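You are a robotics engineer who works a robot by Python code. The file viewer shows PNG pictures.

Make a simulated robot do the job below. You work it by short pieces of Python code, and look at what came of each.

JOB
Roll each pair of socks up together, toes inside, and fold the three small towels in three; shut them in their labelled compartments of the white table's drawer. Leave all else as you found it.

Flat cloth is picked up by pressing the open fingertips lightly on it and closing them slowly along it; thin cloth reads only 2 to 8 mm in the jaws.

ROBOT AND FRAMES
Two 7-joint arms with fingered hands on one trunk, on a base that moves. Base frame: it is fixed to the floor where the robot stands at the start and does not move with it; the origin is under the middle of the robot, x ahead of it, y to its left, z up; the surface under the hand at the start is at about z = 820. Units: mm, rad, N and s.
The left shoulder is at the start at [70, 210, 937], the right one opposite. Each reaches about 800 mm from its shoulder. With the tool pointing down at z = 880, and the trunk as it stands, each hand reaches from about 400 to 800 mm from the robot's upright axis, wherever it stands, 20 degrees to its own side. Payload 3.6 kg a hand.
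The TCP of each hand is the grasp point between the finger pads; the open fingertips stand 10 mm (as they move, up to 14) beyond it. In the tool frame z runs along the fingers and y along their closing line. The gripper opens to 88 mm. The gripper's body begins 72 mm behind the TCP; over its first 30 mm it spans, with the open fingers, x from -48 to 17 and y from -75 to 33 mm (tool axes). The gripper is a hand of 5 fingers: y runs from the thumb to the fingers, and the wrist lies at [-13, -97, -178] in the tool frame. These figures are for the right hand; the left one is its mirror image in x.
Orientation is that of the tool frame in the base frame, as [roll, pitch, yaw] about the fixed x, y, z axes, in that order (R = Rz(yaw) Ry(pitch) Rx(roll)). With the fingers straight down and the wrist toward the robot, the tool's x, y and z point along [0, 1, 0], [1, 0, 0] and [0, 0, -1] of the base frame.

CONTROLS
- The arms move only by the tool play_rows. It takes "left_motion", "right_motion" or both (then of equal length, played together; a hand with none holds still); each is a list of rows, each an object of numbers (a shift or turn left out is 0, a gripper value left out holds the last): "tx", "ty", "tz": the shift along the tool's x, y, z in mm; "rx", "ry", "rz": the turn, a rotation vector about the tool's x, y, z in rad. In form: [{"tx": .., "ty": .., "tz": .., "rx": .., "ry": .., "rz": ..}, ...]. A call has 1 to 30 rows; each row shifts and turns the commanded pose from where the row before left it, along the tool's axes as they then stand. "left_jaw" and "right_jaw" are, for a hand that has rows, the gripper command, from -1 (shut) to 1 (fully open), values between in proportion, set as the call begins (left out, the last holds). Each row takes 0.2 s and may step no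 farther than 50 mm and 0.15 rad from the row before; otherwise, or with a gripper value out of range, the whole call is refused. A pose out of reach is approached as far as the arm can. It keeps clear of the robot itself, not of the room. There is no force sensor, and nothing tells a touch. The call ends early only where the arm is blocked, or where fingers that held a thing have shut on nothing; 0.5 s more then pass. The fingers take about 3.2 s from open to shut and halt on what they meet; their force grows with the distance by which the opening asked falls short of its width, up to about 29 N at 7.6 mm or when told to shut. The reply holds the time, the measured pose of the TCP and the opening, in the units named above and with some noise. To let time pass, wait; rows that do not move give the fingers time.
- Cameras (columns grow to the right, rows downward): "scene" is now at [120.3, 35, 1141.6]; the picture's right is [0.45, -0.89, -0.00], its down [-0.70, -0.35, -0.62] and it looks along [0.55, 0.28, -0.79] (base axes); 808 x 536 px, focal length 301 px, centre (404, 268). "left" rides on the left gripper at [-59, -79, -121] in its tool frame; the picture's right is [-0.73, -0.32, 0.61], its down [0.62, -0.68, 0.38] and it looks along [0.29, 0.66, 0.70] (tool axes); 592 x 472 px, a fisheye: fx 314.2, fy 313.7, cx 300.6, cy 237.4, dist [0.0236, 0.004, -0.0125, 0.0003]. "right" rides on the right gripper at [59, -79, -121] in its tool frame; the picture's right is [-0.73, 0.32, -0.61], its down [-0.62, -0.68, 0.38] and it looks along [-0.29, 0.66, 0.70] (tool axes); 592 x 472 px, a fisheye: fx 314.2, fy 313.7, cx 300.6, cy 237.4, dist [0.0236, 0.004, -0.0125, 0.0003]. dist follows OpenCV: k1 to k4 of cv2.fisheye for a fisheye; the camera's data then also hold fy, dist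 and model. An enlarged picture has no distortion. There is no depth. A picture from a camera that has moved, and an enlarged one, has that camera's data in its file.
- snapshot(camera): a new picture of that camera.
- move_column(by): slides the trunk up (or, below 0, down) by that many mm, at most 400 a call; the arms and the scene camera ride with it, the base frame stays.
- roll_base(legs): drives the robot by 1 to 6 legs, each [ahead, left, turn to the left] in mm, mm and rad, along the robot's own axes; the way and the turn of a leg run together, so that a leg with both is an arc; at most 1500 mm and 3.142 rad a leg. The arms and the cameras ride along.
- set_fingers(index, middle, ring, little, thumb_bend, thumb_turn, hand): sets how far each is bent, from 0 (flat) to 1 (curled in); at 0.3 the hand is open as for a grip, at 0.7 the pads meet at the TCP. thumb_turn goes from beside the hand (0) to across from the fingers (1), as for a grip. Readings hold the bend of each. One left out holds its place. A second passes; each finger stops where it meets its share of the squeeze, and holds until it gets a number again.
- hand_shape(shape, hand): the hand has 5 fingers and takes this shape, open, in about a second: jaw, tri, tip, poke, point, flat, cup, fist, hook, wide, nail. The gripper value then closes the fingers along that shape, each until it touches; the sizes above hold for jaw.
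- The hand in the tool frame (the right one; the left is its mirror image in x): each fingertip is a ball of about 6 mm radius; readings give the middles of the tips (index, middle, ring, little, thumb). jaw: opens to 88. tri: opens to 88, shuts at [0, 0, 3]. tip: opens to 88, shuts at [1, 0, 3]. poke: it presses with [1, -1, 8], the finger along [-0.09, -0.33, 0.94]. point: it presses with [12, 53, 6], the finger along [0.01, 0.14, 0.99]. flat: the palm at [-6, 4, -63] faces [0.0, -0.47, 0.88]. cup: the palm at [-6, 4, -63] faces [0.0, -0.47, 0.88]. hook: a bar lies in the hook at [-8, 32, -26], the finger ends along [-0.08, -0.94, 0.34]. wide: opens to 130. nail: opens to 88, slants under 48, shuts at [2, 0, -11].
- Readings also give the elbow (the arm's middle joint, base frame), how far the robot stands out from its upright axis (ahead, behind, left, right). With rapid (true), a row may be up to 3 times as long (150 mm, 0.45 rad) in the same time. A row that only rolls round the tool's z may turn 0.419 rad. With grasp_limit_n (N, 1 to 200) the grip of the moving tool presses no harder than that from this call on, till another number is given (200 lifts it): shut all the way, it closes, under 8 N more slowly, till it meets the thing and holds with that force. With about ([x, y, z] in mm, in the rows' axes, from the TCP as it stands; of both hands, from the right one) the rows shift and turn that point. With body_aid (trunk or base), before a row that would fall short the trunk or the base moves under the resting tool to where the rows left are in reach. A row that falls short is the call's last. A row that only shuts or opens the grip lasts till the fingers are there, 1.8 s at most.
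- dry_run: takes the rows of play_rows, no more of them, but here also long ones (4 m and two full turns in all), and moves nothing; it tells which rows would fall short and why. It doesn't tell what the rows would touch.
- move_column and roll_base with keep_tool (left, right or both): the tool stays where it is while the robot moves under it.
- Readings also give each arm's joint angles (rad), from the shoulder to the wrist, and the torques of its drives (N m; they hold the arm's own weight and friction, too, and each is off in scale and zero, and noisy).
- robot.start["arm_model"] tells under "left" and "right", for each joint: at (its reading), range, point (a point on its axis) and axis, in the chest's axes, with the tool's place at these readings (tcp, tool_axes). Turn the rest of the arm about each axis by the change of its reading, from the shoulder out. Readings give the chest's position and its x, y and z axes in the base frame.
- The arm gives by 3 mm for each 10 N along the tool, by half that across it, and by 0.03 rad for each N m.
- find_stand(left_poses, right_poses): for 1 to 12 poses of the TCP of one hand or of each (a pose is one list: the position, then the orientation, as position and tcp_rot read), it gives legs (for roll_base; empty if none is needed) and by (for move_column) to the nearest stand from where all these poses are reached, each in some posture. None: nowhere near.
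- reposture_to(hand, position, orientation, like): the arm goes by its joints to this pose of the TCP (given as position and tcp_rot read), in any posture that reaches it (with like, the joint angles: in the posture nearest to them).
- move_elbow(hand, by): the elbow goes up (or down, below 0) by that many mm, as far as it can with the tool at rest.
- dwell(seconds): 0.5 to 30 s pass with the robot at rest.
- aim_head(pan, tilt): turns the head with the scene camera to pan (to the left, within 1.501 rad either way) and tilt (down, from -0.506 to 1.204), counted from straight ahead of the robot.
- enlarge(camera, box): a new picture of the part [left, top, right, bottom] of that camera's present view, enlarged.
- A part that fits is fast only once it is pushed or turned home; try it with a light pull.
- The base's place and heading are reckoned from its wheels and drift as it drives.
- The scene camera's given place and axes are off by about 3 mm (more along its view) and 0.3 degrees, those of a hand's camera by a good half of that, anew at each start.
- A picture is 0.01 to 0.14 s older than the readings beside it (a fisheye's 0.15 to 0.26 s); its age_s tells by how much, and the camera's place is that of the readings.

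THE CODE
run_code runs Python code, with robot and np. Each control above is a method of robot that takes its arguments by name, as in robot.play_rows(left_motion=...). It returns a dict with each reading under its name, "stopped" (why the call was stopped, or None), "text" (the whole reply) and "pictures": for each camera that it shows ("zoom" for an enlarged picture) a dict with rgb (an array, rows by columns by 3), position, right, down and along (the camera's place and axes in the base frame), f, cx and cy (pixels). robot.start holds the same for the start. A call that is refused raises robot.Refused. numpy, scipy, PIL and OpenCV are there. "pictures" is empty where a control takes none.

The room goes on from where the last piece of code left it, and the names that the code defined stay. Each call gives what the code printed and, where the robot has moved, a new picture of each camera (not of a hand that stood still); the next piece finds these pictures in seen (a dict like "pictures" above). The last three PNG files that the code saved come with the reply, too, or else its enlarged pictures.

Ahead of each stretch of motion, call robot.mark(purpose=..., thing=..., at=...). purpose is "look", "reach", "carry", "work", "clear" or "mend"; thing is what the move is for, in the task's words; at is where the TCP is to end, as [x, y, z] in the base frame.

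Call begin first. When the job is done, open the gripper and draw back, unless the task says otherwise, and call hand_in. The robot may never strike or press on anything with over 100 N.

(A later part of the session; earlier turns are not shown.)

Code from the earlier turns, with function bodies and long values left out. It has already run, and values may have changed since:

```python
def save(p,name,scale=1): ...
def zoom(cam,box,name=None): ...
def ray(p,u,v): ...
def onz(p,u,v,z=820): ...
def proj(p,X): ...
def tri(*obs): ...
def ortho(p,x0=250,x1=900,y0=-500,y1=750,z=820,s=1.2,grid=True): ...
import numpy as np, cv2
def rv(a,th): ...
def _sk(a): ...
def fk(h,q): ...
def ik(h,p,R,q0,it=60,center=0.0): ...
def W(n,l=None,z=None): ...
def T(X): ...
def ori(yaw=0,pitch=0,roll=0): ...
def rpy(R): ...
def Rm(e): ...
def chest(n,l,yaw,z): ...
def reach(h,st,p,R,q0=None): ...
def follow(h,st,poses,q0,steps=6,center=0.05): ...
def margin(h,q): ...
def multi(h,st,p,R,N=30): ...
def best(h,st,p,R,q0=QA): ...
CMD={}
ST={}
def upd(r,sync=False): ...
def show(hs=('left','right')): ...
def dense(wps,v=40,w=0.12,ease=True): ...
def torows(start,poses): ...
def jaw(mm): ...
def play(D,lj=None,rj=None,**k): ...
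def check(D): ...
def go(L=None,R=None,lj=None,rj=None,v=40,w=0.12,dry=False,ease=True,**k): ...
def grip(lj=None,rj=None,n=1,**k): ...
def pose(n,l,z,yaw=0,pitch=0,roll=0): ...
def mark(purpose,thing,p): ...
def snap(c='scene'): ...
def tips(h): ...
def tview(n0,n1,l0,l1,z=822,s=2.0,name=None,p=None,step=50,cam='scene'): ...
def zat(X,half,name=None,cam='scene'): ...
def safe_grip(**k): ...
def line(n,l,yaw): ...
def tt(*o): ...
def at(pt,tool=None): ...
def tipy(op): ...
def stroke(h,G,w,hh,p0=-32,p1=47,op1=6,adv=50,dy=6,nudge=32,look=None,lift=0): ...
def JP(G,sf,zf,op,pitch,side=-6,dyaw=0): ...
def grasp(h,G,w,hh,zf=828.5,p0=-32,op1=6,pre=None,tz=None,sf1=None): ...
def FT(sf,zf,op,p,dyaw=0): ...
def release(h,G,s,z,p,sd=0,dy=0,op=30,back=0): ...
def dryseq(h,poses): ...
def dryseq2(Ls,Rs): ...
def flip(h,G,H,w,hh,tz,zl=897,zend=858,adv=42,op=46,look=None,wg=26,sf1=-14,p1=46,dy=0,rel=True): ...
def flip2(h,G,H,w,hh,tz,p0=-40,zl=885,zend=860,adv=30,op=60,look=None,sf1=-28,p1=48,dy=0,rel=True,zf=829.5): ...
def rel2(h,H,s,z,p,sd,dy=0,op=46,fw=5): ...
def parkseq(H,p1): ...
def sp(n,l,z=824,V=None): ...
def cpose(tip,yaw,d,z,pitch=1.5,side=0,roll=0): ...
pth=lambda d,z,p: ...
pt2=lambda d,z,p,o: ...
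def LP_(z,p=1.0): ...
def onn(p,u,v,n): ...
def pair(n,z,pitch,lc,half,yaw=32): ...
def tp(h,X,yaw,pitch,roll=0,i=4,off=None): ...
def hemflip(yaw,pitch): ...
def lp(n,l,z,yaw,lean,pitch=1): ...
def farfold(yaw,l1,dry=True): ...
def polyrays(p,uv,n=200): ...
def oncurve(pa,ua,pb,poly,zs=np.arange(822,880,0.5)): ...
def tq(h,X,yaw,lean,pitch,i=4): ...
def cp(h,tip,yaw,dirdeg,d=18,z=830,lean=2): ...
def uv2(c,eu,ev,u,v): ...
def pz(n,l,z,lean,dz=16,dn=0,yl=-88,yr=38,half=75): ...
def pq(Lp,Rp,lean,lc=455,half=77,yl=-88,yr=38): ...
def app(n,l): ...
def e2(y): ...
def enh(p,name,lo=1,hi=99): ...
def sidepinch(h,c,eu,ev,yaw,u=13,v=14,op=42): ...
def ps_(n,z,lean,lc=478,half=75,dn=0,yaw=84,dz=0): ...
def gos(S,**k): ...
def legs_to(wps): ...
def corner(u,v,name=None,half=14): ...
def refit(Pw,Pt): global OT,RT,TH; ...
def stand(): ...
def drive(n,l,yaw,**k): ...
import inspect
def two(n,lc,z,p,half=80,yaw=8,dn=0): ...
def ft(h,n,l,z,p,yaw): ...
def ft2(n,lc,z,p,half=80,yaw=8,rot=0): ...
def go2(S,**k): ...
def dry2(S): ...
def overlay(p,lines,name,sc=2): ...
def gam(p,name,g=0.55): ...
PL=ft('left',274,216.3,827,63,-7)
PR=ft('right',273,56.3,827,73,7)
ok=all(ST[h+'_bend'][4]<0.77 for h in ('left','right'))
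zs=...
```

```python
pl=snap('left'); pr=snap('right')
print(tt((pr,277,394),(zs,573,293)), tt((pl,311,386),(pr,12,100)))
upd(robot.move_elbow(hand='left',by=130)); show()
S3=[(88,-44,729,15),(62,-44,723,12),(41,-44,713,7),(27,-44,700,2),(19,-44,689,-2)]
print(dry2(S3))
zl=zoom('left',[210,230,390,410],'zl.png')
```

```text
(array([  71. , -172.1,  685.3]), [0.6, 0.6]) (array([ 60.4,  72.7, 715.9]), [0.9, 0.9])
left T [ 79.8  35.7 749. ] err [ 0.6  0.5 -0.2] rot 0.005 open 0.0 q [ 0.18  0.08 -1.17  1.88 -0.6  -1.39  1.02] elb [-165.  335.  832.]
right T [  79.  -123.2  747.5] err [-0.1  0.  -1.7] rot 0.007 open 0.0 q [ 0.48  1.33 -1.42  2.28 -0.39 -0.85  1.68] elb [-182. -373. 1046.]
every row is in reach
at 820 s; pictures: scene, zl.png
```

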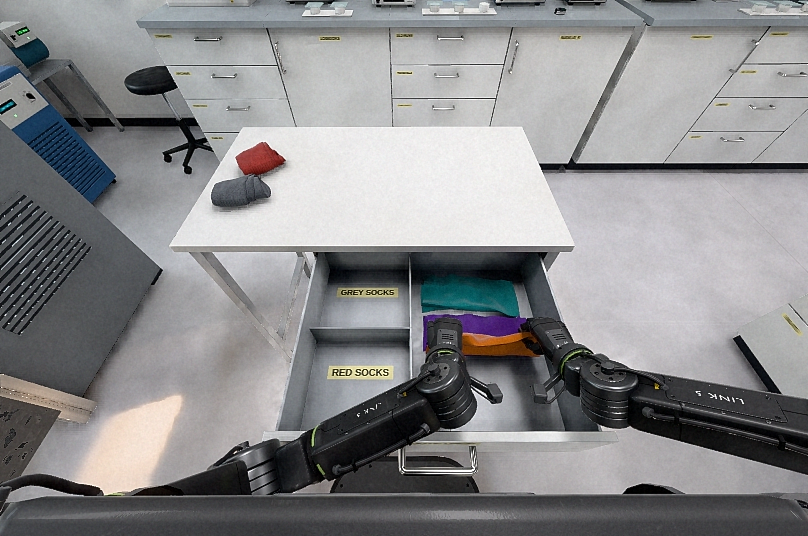

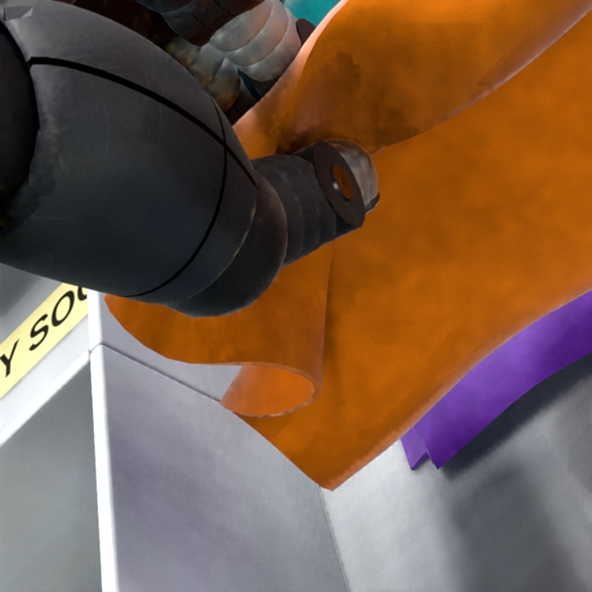

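```python
upd(robot.move_column(by=110,keep_tool='both'),True); show(); print(stand())
print(dry2(S3))
zr=zoom('right',[0,0,200,200],'zr.png'); zl=zoom('left',[200,170,440,410],'zl.png')
```

```text
left T [ 79.8  36.  748. ] err [0. 0. 0.] rot 0.000 open 0.0 q [ 0.16  0.08 -1.2   1.52 -0.7  -1.12  1.29] elb [-173.  335.  939.]
right T [  79.8 -123.6  746.4] err [0. 0. 0.] rot 0.000 open 0.0 q [ 0.36  1.1  -1.45  1.89 -0.68 -0.76  1.9 ] elb [-170. -343. 1088.]
(-299.9, 127.2, 0.03, 1241.3)
every row is in reach
at 823 s; pictures: scene, zr.png, zl.png
```

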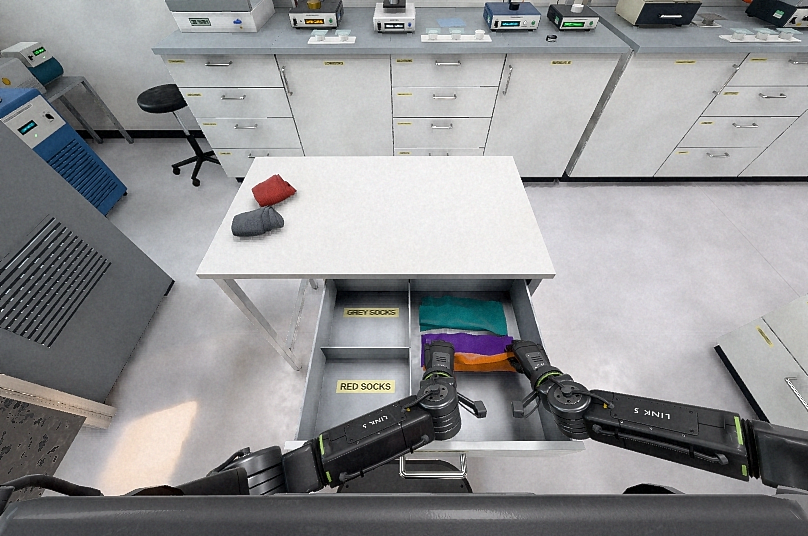

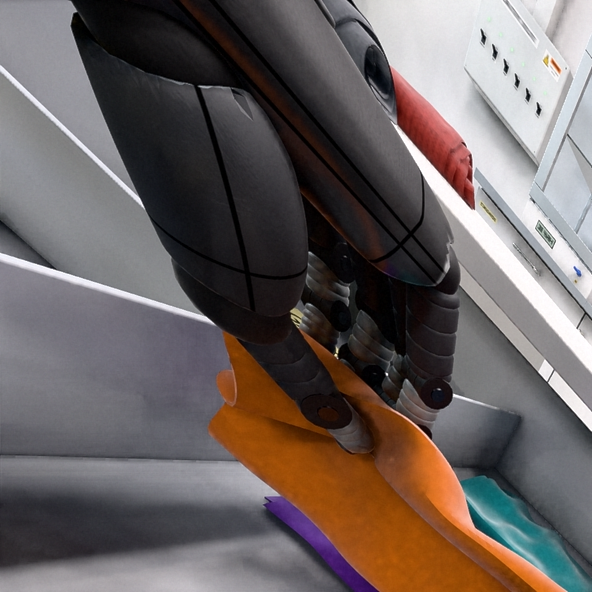

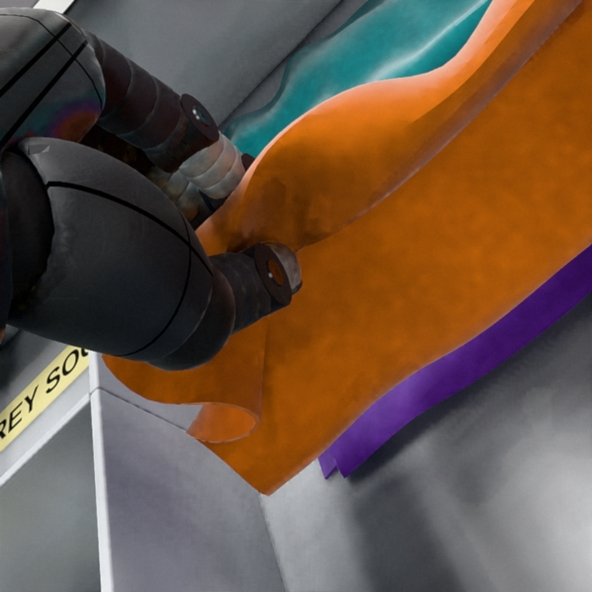

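```python
S3=[(100,-44,740,20),(100,-44,727,20),(72,-44,721,15),(48,-44,711,9),(31,-44,700,3),(21,-44,691,-1)]
print(dry2(S3))
go2(S3,v=[10,7,9,9,8,7]); show()
zl=zoom('left',[200,170,440,410],'zl.png'); zr=zoom('right',[160,170,400,410],'zr.png'); zs=zoom('scene',[390,290,600,430],'zs.png')
```

```text
every row is in reach
left T [ 12.8  35.7 695.1] err [-0.1  0.6  0.5] rot 0.003 open 0.0 q [ 0.09  0.04 -1.18  1.46 -0.48 -1.16  1.18] elb [-193.  325.  938.]
right T [  12.  -123.1  695.2] err [-0.9  0.   0.6] rot 0.003 open 0.0 q [ 0.36  1.06 -1.53  1.87 -0.34 -0.75  1.67] elb [-169. -336. 1080.]
at 826 s; pictures: scene, right, left, zl.png, zr.png, zs.png
```

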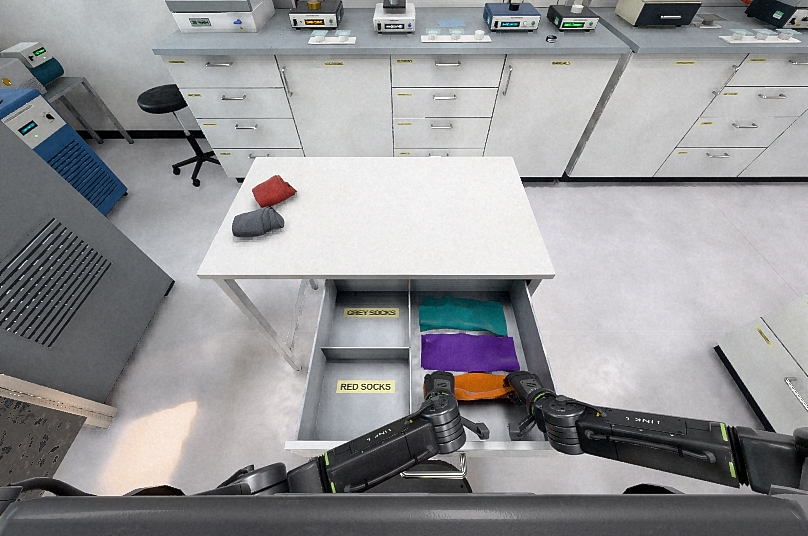

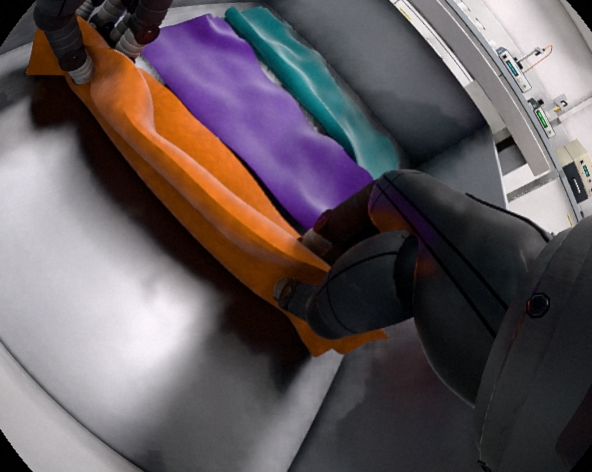

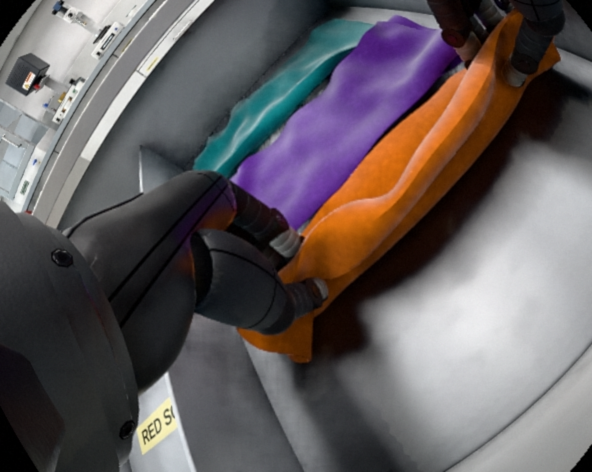

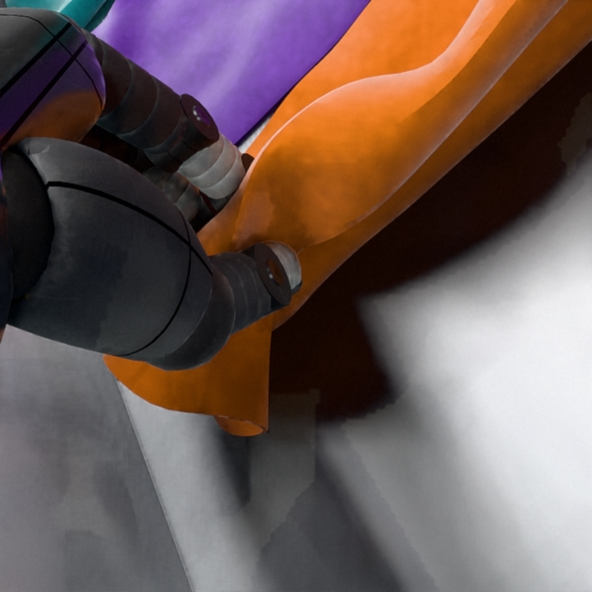

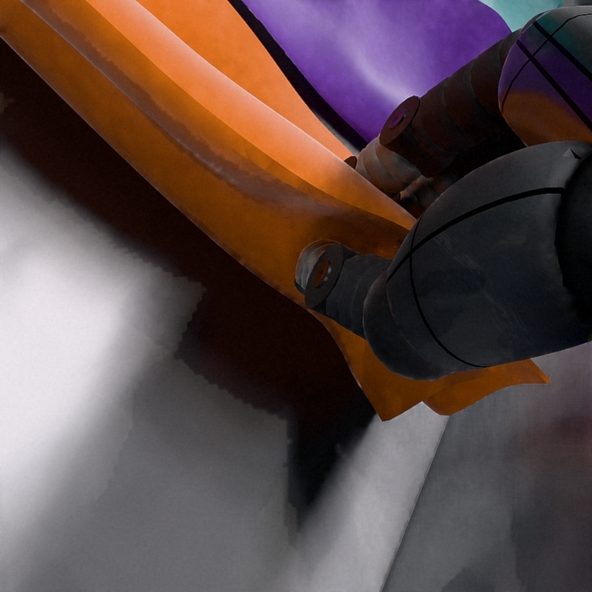

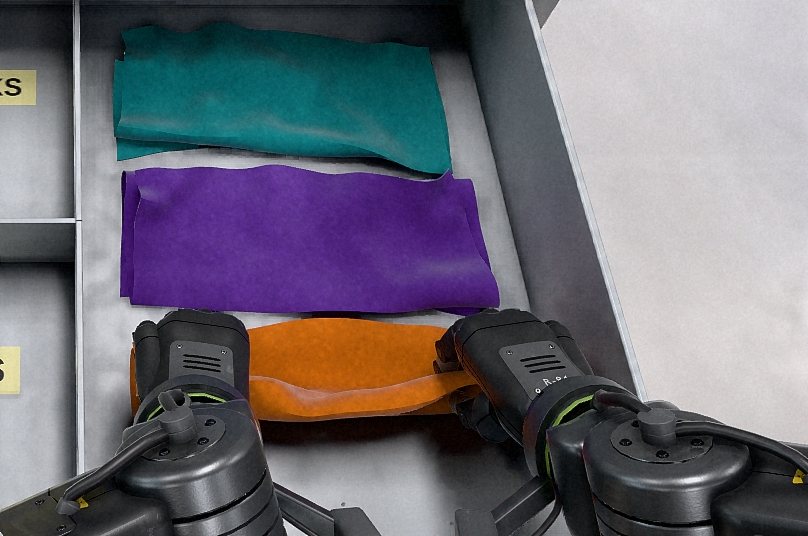

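```python
mark('clear','orange towel',ft2(120,-44,880,10)[1])
for h in ('left','right'):
    upd(robot.set_fingers(index=0.68,middle=0.68,thumb_bend=0.05,hand=h)); print(ST[h+'_bend'],ST[h+'_opening'])
zl=zoom('left',[200,170,440,410],'zl.png'); zr=zoom('right',[160,170,400,410],'zr.png'); zs=zoom('scene',[390,290,600,430],'zs.png')
```

```text
[0.68, 0.67, 0.68, 0.68, 0.17, 0.97] 54.2
[0.68, 0.68, 0.67, 0.67, 0.08, 0.98] 56.5
at 829 s; pictures: scene, right, left, zl.png, zr.png, zs.png
```

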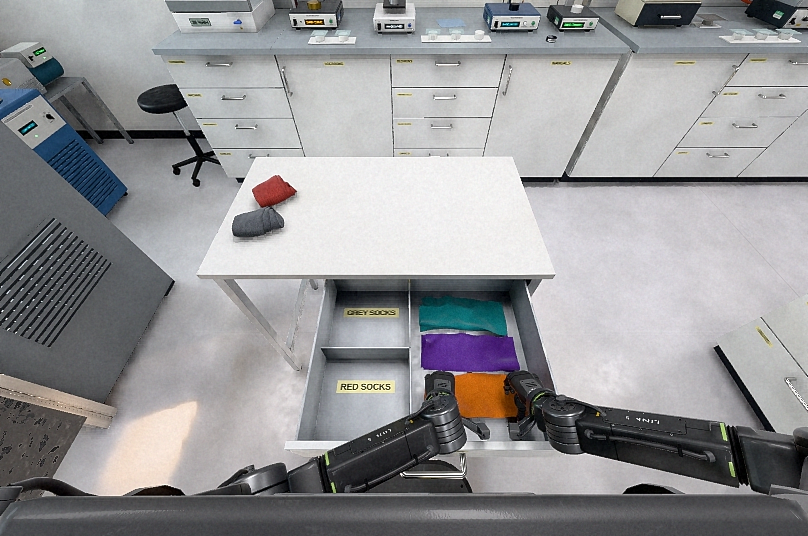

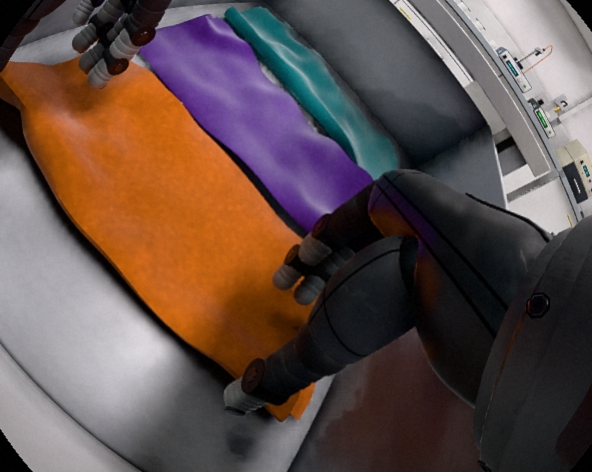

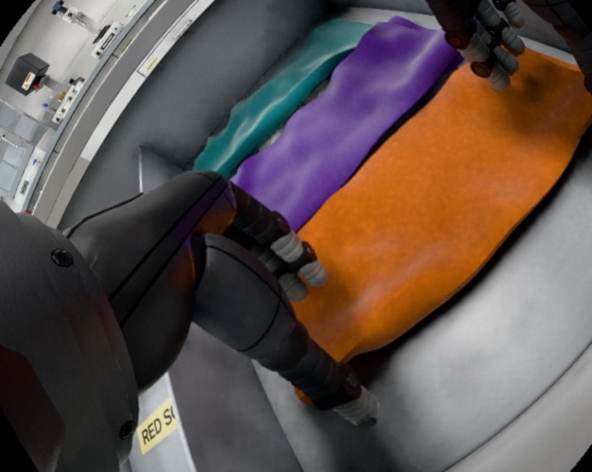

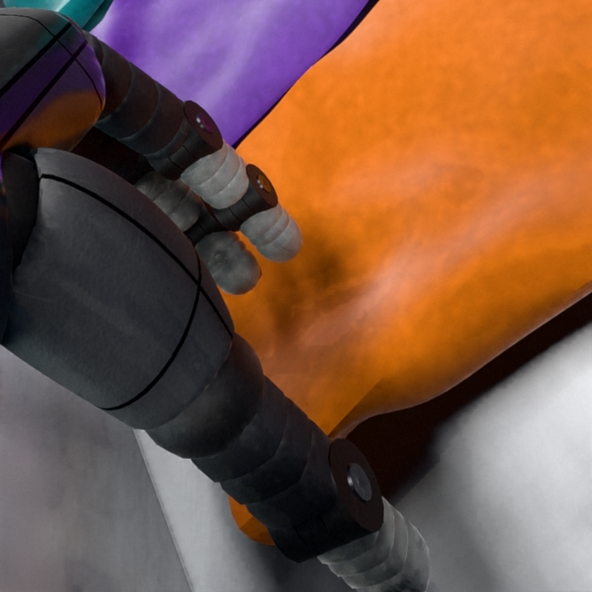

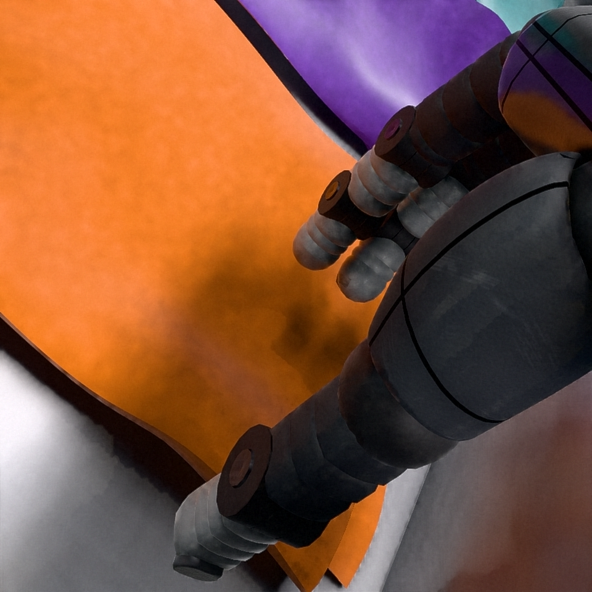

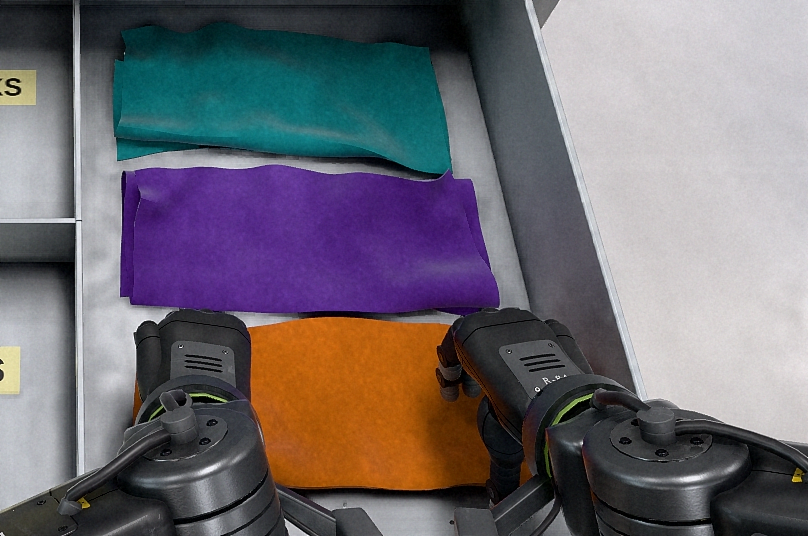

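```python
PL=[ft2(28,-44,735,0)[0],ft('left',90,70,830,6,-8),pose(165,260,930,0,5)]
PR=[ft2(28,-44,735,0)[1],ft('right',90,-115,830,6,8),pose(165,-60,930,15,5)]
print(dryseq2(PL,PR))
go(L=PL,R=PR,v=[16,35,40]); show()
s=snap('scene')
zs=zoom('scene',[380,285,590,425],'zs.png')
print([T(onz(s,u,v,0)).round(0).tolist() for u,v in [(107,425),(175,283),(297,370)]])
print(fk('left',np.array(ST['left_joint angles'])))
C=np.array(ST['chest axes']); print(C@(np.array(ST['left_position'])-ST['chest position']))
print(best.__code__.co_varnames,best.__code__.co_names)
```

```text
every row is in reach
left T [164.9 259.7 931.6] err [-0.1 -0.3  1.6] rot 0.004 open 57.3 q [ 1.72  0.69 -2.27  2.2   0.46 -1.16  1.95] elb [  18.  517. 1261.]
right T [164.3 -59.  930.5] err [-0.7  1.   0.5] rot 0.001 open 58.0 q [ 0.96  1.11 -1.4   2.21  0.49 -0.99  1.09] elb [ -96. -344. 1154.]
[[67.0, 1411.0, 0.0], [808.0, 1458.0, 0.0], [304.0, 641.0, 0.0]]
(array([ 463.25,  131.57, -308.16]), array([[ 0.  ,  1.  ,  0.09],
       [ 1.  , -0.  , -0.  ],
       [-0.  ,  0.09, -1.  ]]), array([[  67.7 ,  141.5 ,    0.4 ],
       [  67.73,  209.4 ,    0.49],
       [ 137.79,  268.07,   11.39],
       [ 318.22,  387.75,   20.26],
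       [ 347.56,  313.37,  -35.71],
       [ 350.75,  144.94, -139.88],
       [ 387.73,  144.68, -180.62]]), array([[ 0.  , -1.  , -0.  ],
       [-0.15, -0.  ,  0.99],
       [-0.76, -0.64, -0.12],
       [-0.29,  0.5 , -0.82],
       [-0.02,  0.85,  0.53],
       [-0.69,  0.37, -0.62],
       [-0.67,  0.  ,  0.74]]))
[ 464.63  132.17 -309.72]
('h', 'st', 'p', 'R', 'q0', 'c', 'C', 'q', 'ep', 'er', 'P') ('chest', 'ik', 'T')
at 833 s; pictures: scene, right, left, zs.png
```

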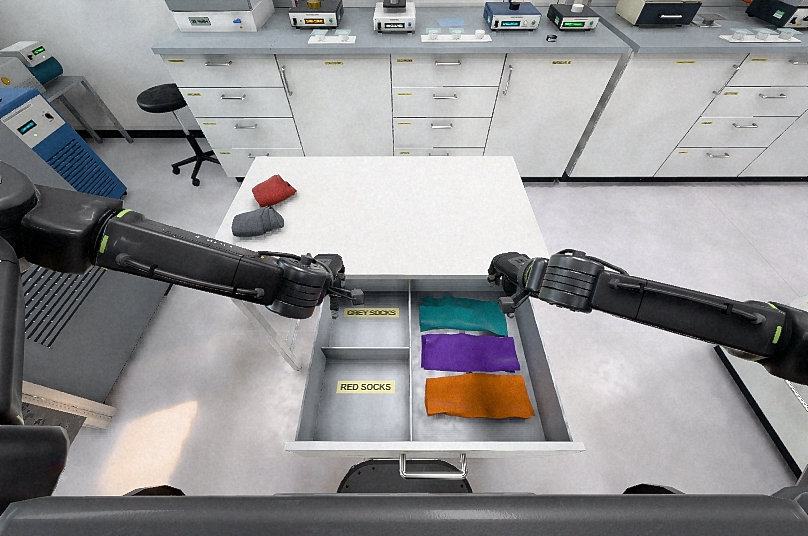

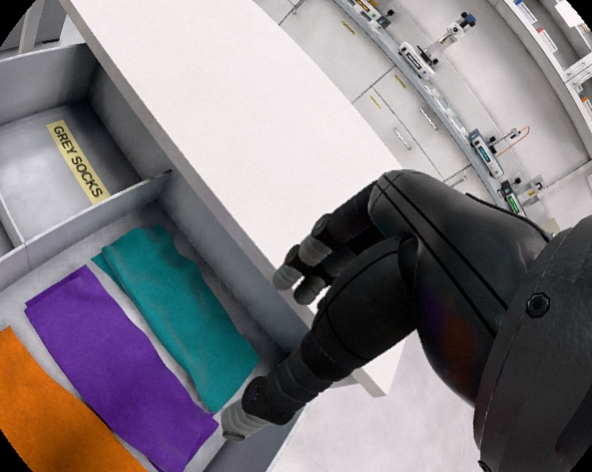

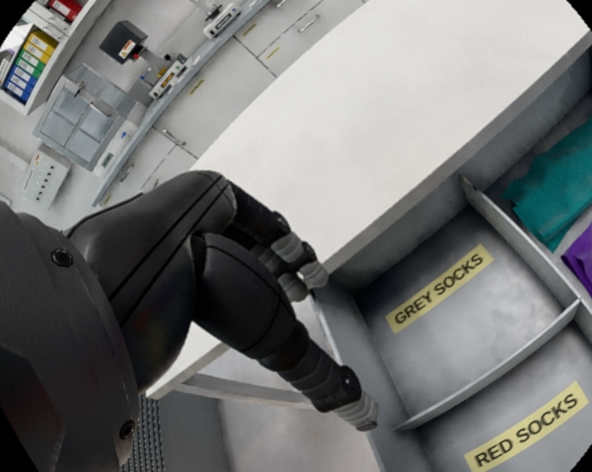

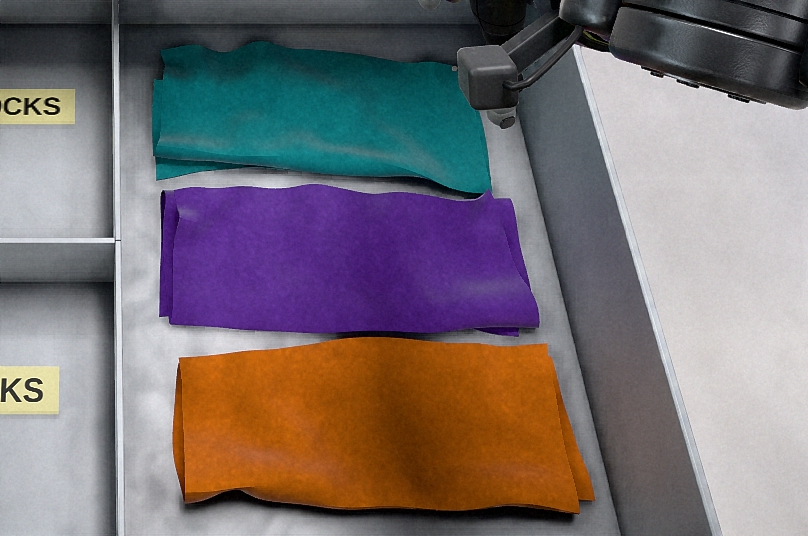

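```python
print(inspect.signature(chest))
def tb(h,st,P):
    r=best(h,st,*P); return r
print(tb('left',(-299.9,127.2,0,1241),CMD['left']))
```

```text
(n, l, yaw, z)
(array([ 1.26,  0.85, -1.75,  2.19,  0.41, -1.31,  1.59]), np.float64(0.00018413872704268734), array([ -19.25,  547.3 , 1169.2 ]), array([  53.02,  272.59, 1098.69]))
at 833 s; pictures: none, as the robot has not moved
```

```python
def rep(h,st,P):
    q,e,el,wr=best(h,st,*P); return f"{h[0]} e={e:.2f} q={q.round(2).tolist()} el={el.round(0).tolist()}"
for st in [(-20,560,0,1241),(-40,560,10,1241),(-60,560,15,1241),(-80,560,15,1241),(-20,560,20,1241)]:
    print(st)
    print('  ',rep('left',st,pose(454,541,830,22,0)))
    print('  ',rep('right',st,pose(584,531,830,40,0)))
    print('  ',rep('right',st,pose(454,541,830,22,0)))
for st in [(-300,127,0,1241),(-300,200,0,1241)]:
    print(st)
    print('  ',rep('left',st,pose(200,222,672,-10,0)))
    print('  ',rep('right',st,pose(25,222,672,60,0)))
    print('  ',rep('right',st,pose(25,222,672,40,0)))
```

```text
(-20, 560, 0, 1241)
   l e=0.00 q=[1.36, 0.07, -2.1, 1.57, 0.74, -1.38, 2.23] el=[346.0, 764.0, 1163.0]
   r e=0.00 q=[1.17, 0.34, -1.69, 1.13, 1.14, -0.56, 0.29] el=[322.0, 274.0, 1122.0]
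   r e=0.00 q=[1.03, 0.51, -1.69, 1.78, 0.39, -1.02, 1.24] el=[289.0, 225.0, 1095.0]
(-40, 560, 10, 1241)
   l e=0.00 q=[1.22, -0.1, -1.95, 1.31, 0.65, -1.35, 1.95] el=[277.0, 770.0, 1129.0]
   r e=0.00 q=[1.17, 0.57, -1.69, 1.25, 1.08, -0.53, 0.4] el=[335.0, 267.0, 1132.0]
   r e=0.00 q=[1.01, 0.71, -1.66, 1.85, 0.37, -1.02, 1.31] el=[303.0, 225.0, 1106.0]
(-60, 560, 15, 1241)
   l e=0.00 q=[1.11, -0.21, -1.81, 1.11, 0.55, -1.32, 1.75] el=[227.0, 758.0, 1106.0]
   r e=0.00 q=[1.17, 0.67, -1.7, 1.24, 1.13, -0.5, 0.38] el=[333.0, 274.0, 1138.0]
   r e=0.00 q=[1.0, 0.81, -1.64, 1.86, 0.38, -0.99, 1.33] el=[301.0, 229.0, 1115.0]
(-80, 560, 15, 1241)
   l e=0.00 q=[1.05, -0.24, -1.69, 0.99, 0.47, -1.29, 1.63] el=[200.0, 746.0, 1094.0]
   r e=0.00 q=[1.18, 0.61, -1.69, 1.11, 1.28, -0.49, 0.22] el=[318.0, 289.0, 1137.0]
   r e=0.00 q=[1.02, 0.79, -1.63, 1.79, 0.42, -0.95, 1.29] el=[285.0, 235.0, 1117.0]
(-20, 560, 20, 1241)
   l e=0.00 q=[1.13, -0.26, -1.9, 1.22, 0.56, -1.36, 1.83] el=[250.0, 768.0, 1109.0]
   r e=0.00 q=[1.12, 0.89, -1.68, 1.54, 0.83, -0.55, 0.7] el=[373.0, 245.0, 1144.0]
   r e=0.00 q=[0.93, 0.94, -1.65, 2.05, 0.25, -1.09, 1.47] el=[347.0, 223.0, 1118.0]
(-300, 127, 0, 1241)
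   l e=0.00 q=[0.73, 0.42, -1.61, 1.21, 0.12, -0.68, 1.38] el=[-38.0, 436.0, 1024.0]
   r e=0.00 q=[0.69, 0.2, -1.84, 1.38, 0.17, -0.58, 0.85] el=[-43.0, -117.0, 1001.0]
   r e=0.00 q=[0.57, 0.18, -1.74, 1.4, -0.06, -0.83, 1.18] el=[-69.0, -110.0, 981.0]
(-300, 200, 0, 1241)
   l e=0.00 q=[0.73, 0.23, -1.6, 1.09, 0.12, -0.75, 1.39] el=[-29.0, 452.0, 1014.0]
   r e=0.00 q=[0.71, 0.41, -1.86, 1.53, 0.12, -0.52, 0.88] el=[-47.0, -107.0, 1015.0]
   r e=0.00 q=[0.58, 0.4, -1.75, 1.57, -0.1, -0.78, 1.2] el=[-74.0, -103.0, 993.0]
at 833 s; pictures: none, as the robot has not moved
```

```python
mark('reach','grey socks',pose(454,541,830,20,0))
upd(robot.roll_base(legs=legs_to([(-285,520,0),(-40,540,0)])),True)
print(stand()); show()
s=snap('scene')
tview(230,720,300,720,s=2.0,name='tv.png',z=821)
```

```text
(-35.2, 535.4, -0.49, 1242.4)
left T [433.  666.3 930.3] err [0. 0. 0.] rot 0.000 open 57.8 q [ 1.72  0.69 -2.27  2.2   0.46 -1.16  1.95] elb [ 287.  924. 1261.]
right T [429.4 347.2 930.4] err [0. 0. 0.] rot 0.000 open 58.0 q [ 0.97  1.11 -1.4   2.21  0.49 -0.99  1.09] elb [ 166.   64. 1154.]
at 838 s; pictures: scene, right, left, tv.png
```

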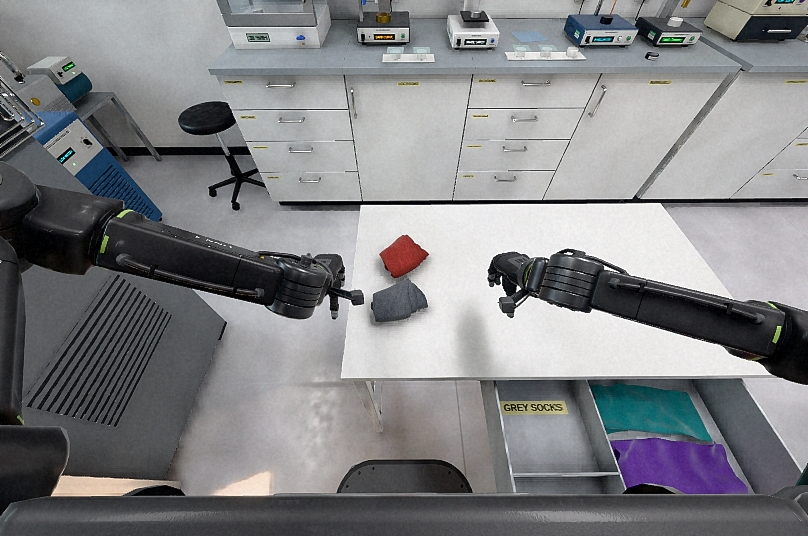

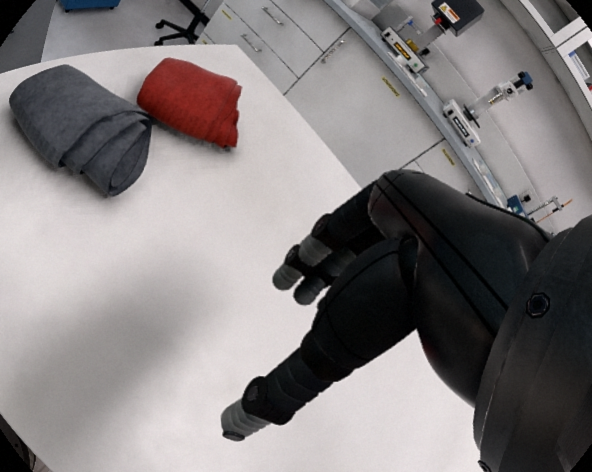

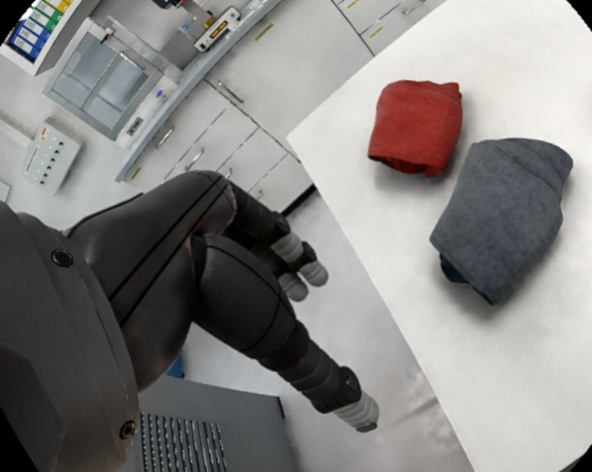

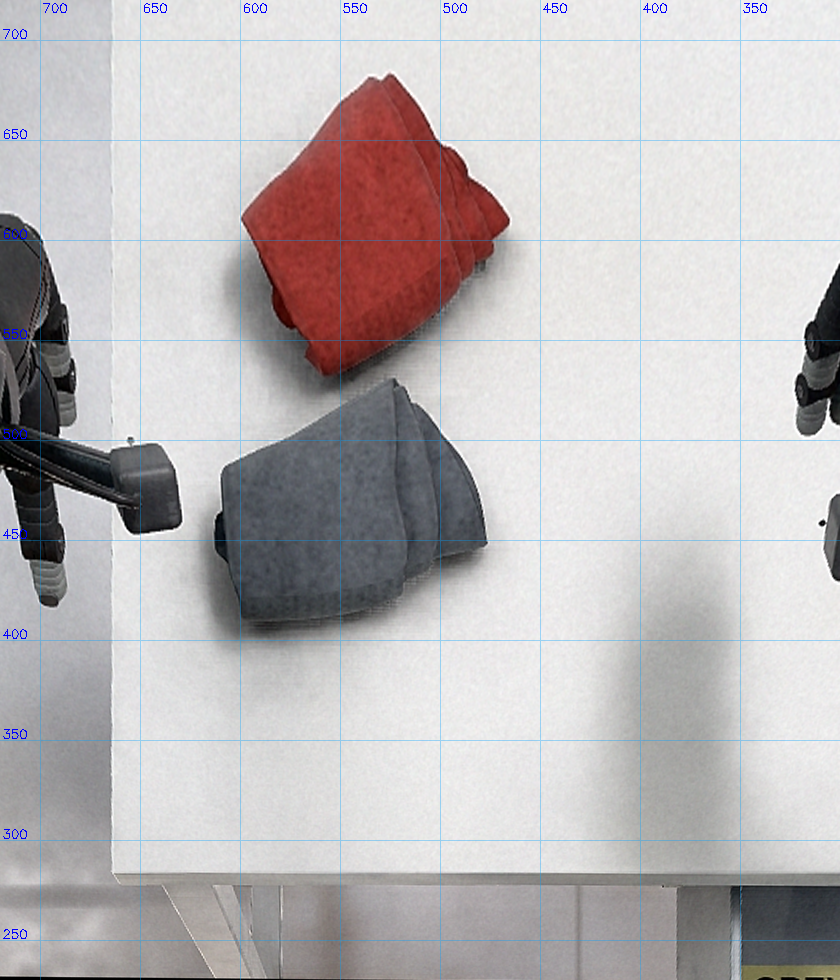

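```python
zl1=zoom('left',[410,120,592,320]); gam(zl1,'zl1.png',0.7)
zr1=zoom('right',[0,45,175,220]); gam(zr1,'zr1.png',0.7)
zl2=zoom('left',[355,65,475,185]); gam(zl2,'zl2.png',0.7)
```

```text
at 838 s; pictures: zl1.png, zr1.png, zl2.png
```

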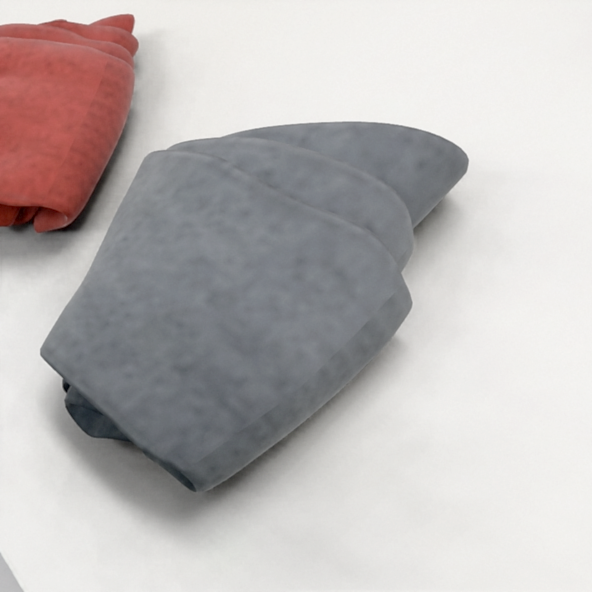

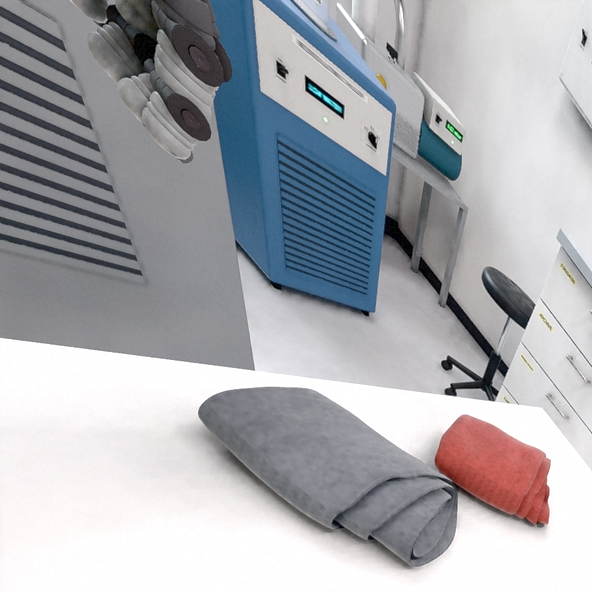

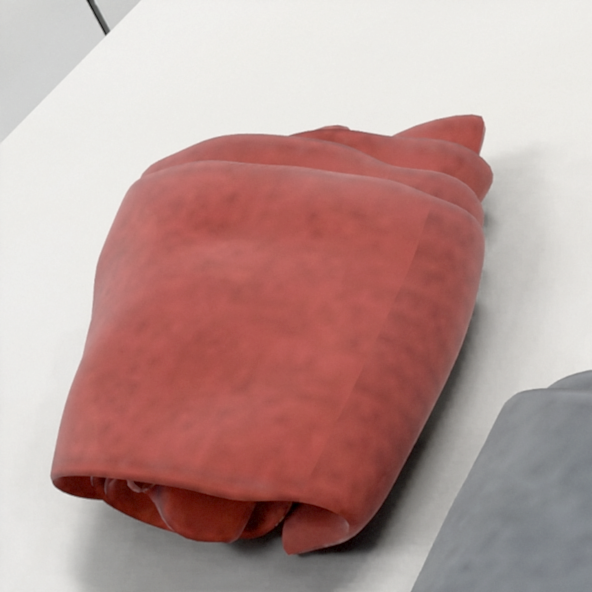

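```python
zr2=zoom('right',[125,45,255,175]); gam(zr2,'zr2.png',0.7)
zs=zoom('scene',[330,228,480,328]); gam(zs,'zs.png',0.8)
```

```text
at 838 s; pictures: zr2.png, zs.png
```

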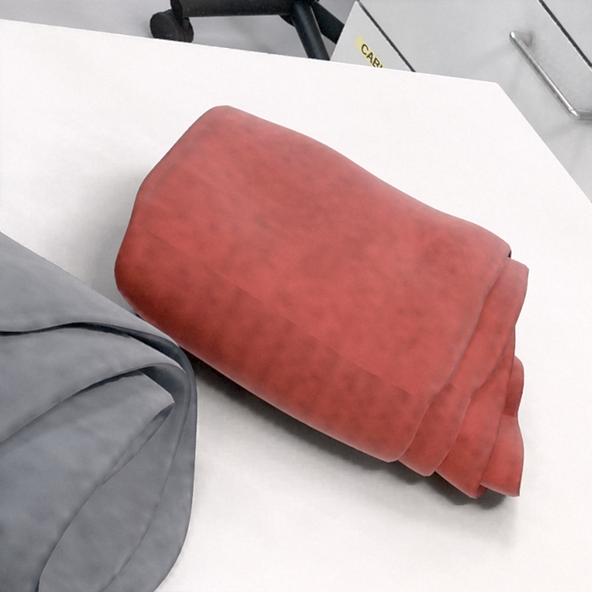

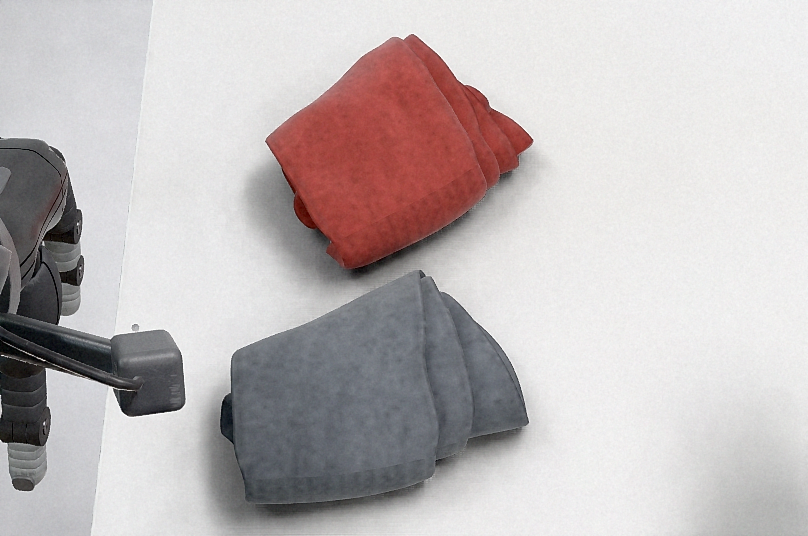

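```python
print('grey NL',tt((zl1,198,490),(zs,246,502)),'FL',tt((zl1,41,352),(zs,233,353)))
print('grey NR',tt((zl1,412,303),(zs,435,476),(zr1,335,527)),'FR',tt((zl1,150,152),(zs,420,270)),'tip',tt((zl1,468,160),(zs,527,424),(zr1,418,566)))
print('red NL',tt((zl2,350,535),(zs,345,268)),'FL',tt((zl2,52,478),(zs,266,140)))
print('red NR',tt((zl2,484,232),(zs,487,192),(zr2,395,460)),'FR',tt((zs,395,38),(zr2,510,250)),'tip',tt((zl2,484,118),(zs,533,144),(zr2,518,494)))
for nm,u,v in [('g near mid',340,497),('g far mid',325,318),('r near mid',420,237),('r far mid',335,88)]:
    print(nm,[T(onz(zs,u,v,z)).round(0).tolist() for z in (835,850,865)])
```

```text
grey NL (array([404.5, 596.4, 835.3]), [1.9, 1.9]) FL (array([452.9, 602.8, 873.4]), [0.4, 0.4])
grey NR (array([417.2, 518. , 833.3]), [1.8, 1.5, 0.3]) FR (array([508.4, 523.6, 852.9]), [0.1, 0.1]) tip (array([443.1, 475.7, 831.7]), [2.6, 2.8, 1.2])
red NL (array([520.5, 557.7, 837.2]), [0.2, 0.2]) FL (array([583.3, 594.7, 853.5]), [1.0, 1.0])
red NR (array([563.2, 490.6, 835.6]), [2.4, 1.9, 4.2]) FR (array([641. , 534.4, 861.6]), [0.9, 0.9]) tip (array([593.7, 466.7, 836.6]), [1.4, 0.5, 1.9])
g near mid [[405.0, 559.0, 835.0], [398.0, 558.0, 850.0], [390.0, 557.0, 865.0]]
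g far mid [[495.0, 567.0, 835.0], [485.0, 566.0, 850.0], [475.0, 565.0, 865.0]]
r near mid [[540.0, 523.0, 835.0], [529.0, 523.0, 850.0], [518.0, 524.0, 865.0]]
r far mid [[633.0, 564.0, 835.0], [620.0, 563.0, 850.0], [606.0, 563.0, 865.0]]
at 838 s; pictures: none, as the robot has not moved
```

```python
G=pose(446,551,832,20,0)
Ls=[pose(442,590,920,12,2),pose(446,551,895,20,0),G]
print(robot.dry_run(left_motion=torows(CMD['left'],Ls))['text'].split('\n')[0])
go(L=Ls[:2],lj=88,v=22,grasp_limit_n=12)
show(['left']); print(ST['left_shape'],ST['left_bend'],ST['left_fingertips']); print(tips('left').round(0))
```

```text
every row is in reach
left T [444.8 550.4 895.1] err [-1.2 -0.6  0.1] rot 0.002 open 83.0 q [ 1.64  0.14 -2.22  1.81  0.89 -1.31  2.3 ] elb [ 343.  765. 1249.]
jaw [0.3, 0.3, 0.3, 0.33, 0.34, 0.97] [[-5.0, 50.3, 1.9], [10.1, 50.9, 2.8], [23.1, 50.5, 1.1], [34.8, 46.4, -15.2], [-0.3, -49.8, 1.3]]
[[494. 563. 893.]
 [489. 577. 892.]
 [484. 589. 894.]
 [476. 599. 910.]
 [398. 533. 894.]]
at 840 s; pictures: scene, left
```

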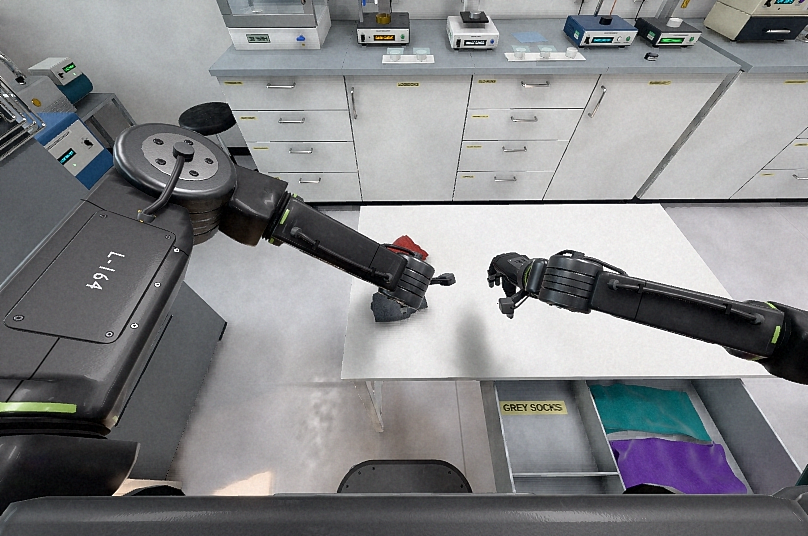

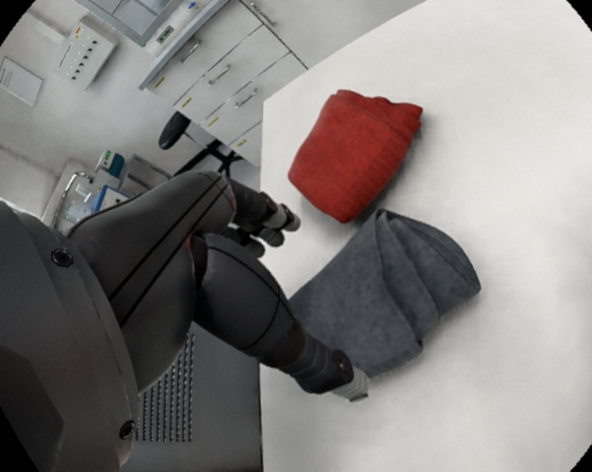

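```python
go(L=[pose(445,555,870,15,0),pose(445,555,832,15,0)],v=[14,10])
show(['left'])
pl=snap('left'); save(pl,'pl.png')
safe_grip(lj=30,grasp_limit_n=8)
show(['left']); print(ST['left_fingertips'])
zr=zoom('right',[0,20,220,240],'zr.png')
```

```text
left T [444.7 554.5 832.2] err [-0.3 -0.5  0.2] rot 0.004 open 80.8 q [ 1.48  0.15 -2.25  1.7   0.7  -1.24  2.26] elb [ 339.  769. 1196.]
left T [444.7 554.4 832.5] err [-0.3 -0.6  0.5] rot 0.004 open 24.6 q [ 1.48  0.15 -2.25  1.7   0.7  -1.24  2.26] elb [ 339.  769. 1196.]
[[-4.2, 15.8, 2.5], [8.8, 18.7, 2.9], [23.3, 14.1, 0.0], [35.6, 15.9, -10.1], [-0.2, -15.5, 2.1]]
at 844 s; pictures: scene, left, pl.png, zr.png
```

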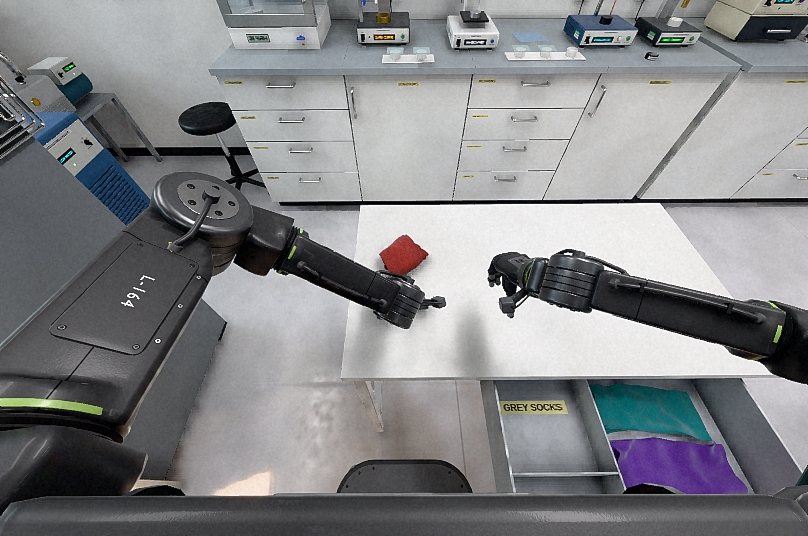

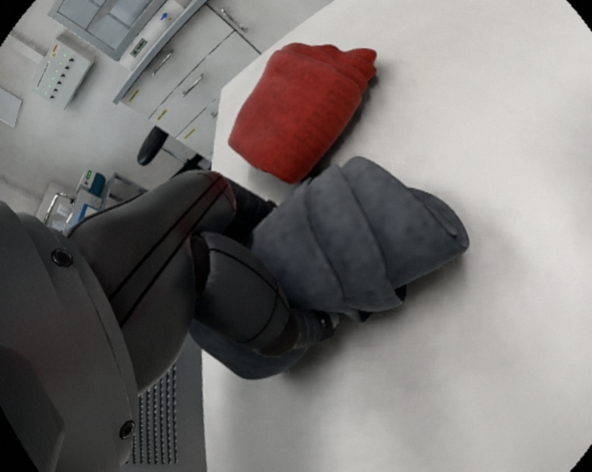

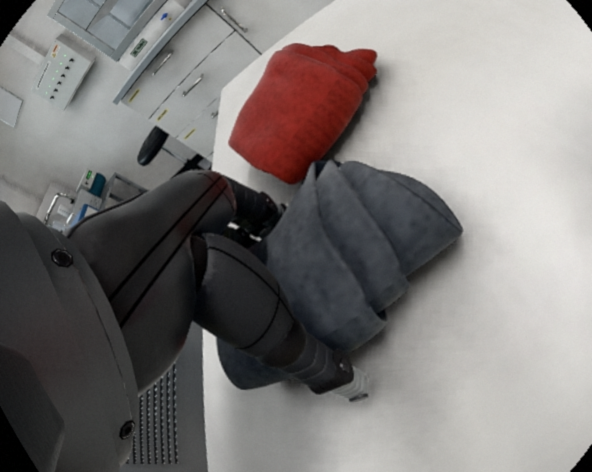

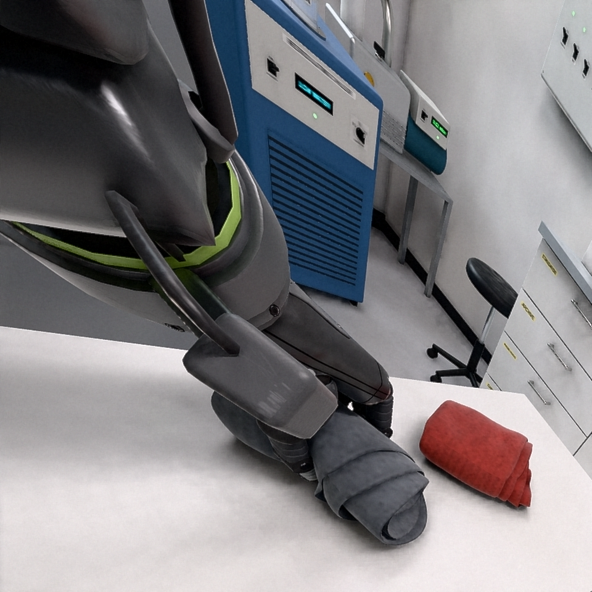

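```python
mark('carry','grey socks',pose(200,222,675,0,0))
go(L=[pose(445,555,872,15,0)],v=8)
show(['left']); print(ST['left_fingertips'])
zr=zoom('right',[0,0,220,220],'zr.png')
```

```text
left T [444.3 554.7 872.2] err [-0.7 -0.3  0.2] rot 0.005 open 23.3 q [ 1.57  0.18 -2.21  1.8   0.77 -1.28  2.24] elb [ 342.  778. 1225.]
[[-4.5, 16.5, 3.1], [8.5, 16.8, 3.1], [22.2, 10.6, 0.8], [35.0, 12.3, -10.5], [-0.8, -18.7, 1.7]]
at 846 s; pictures: scene, left, zr.png
```

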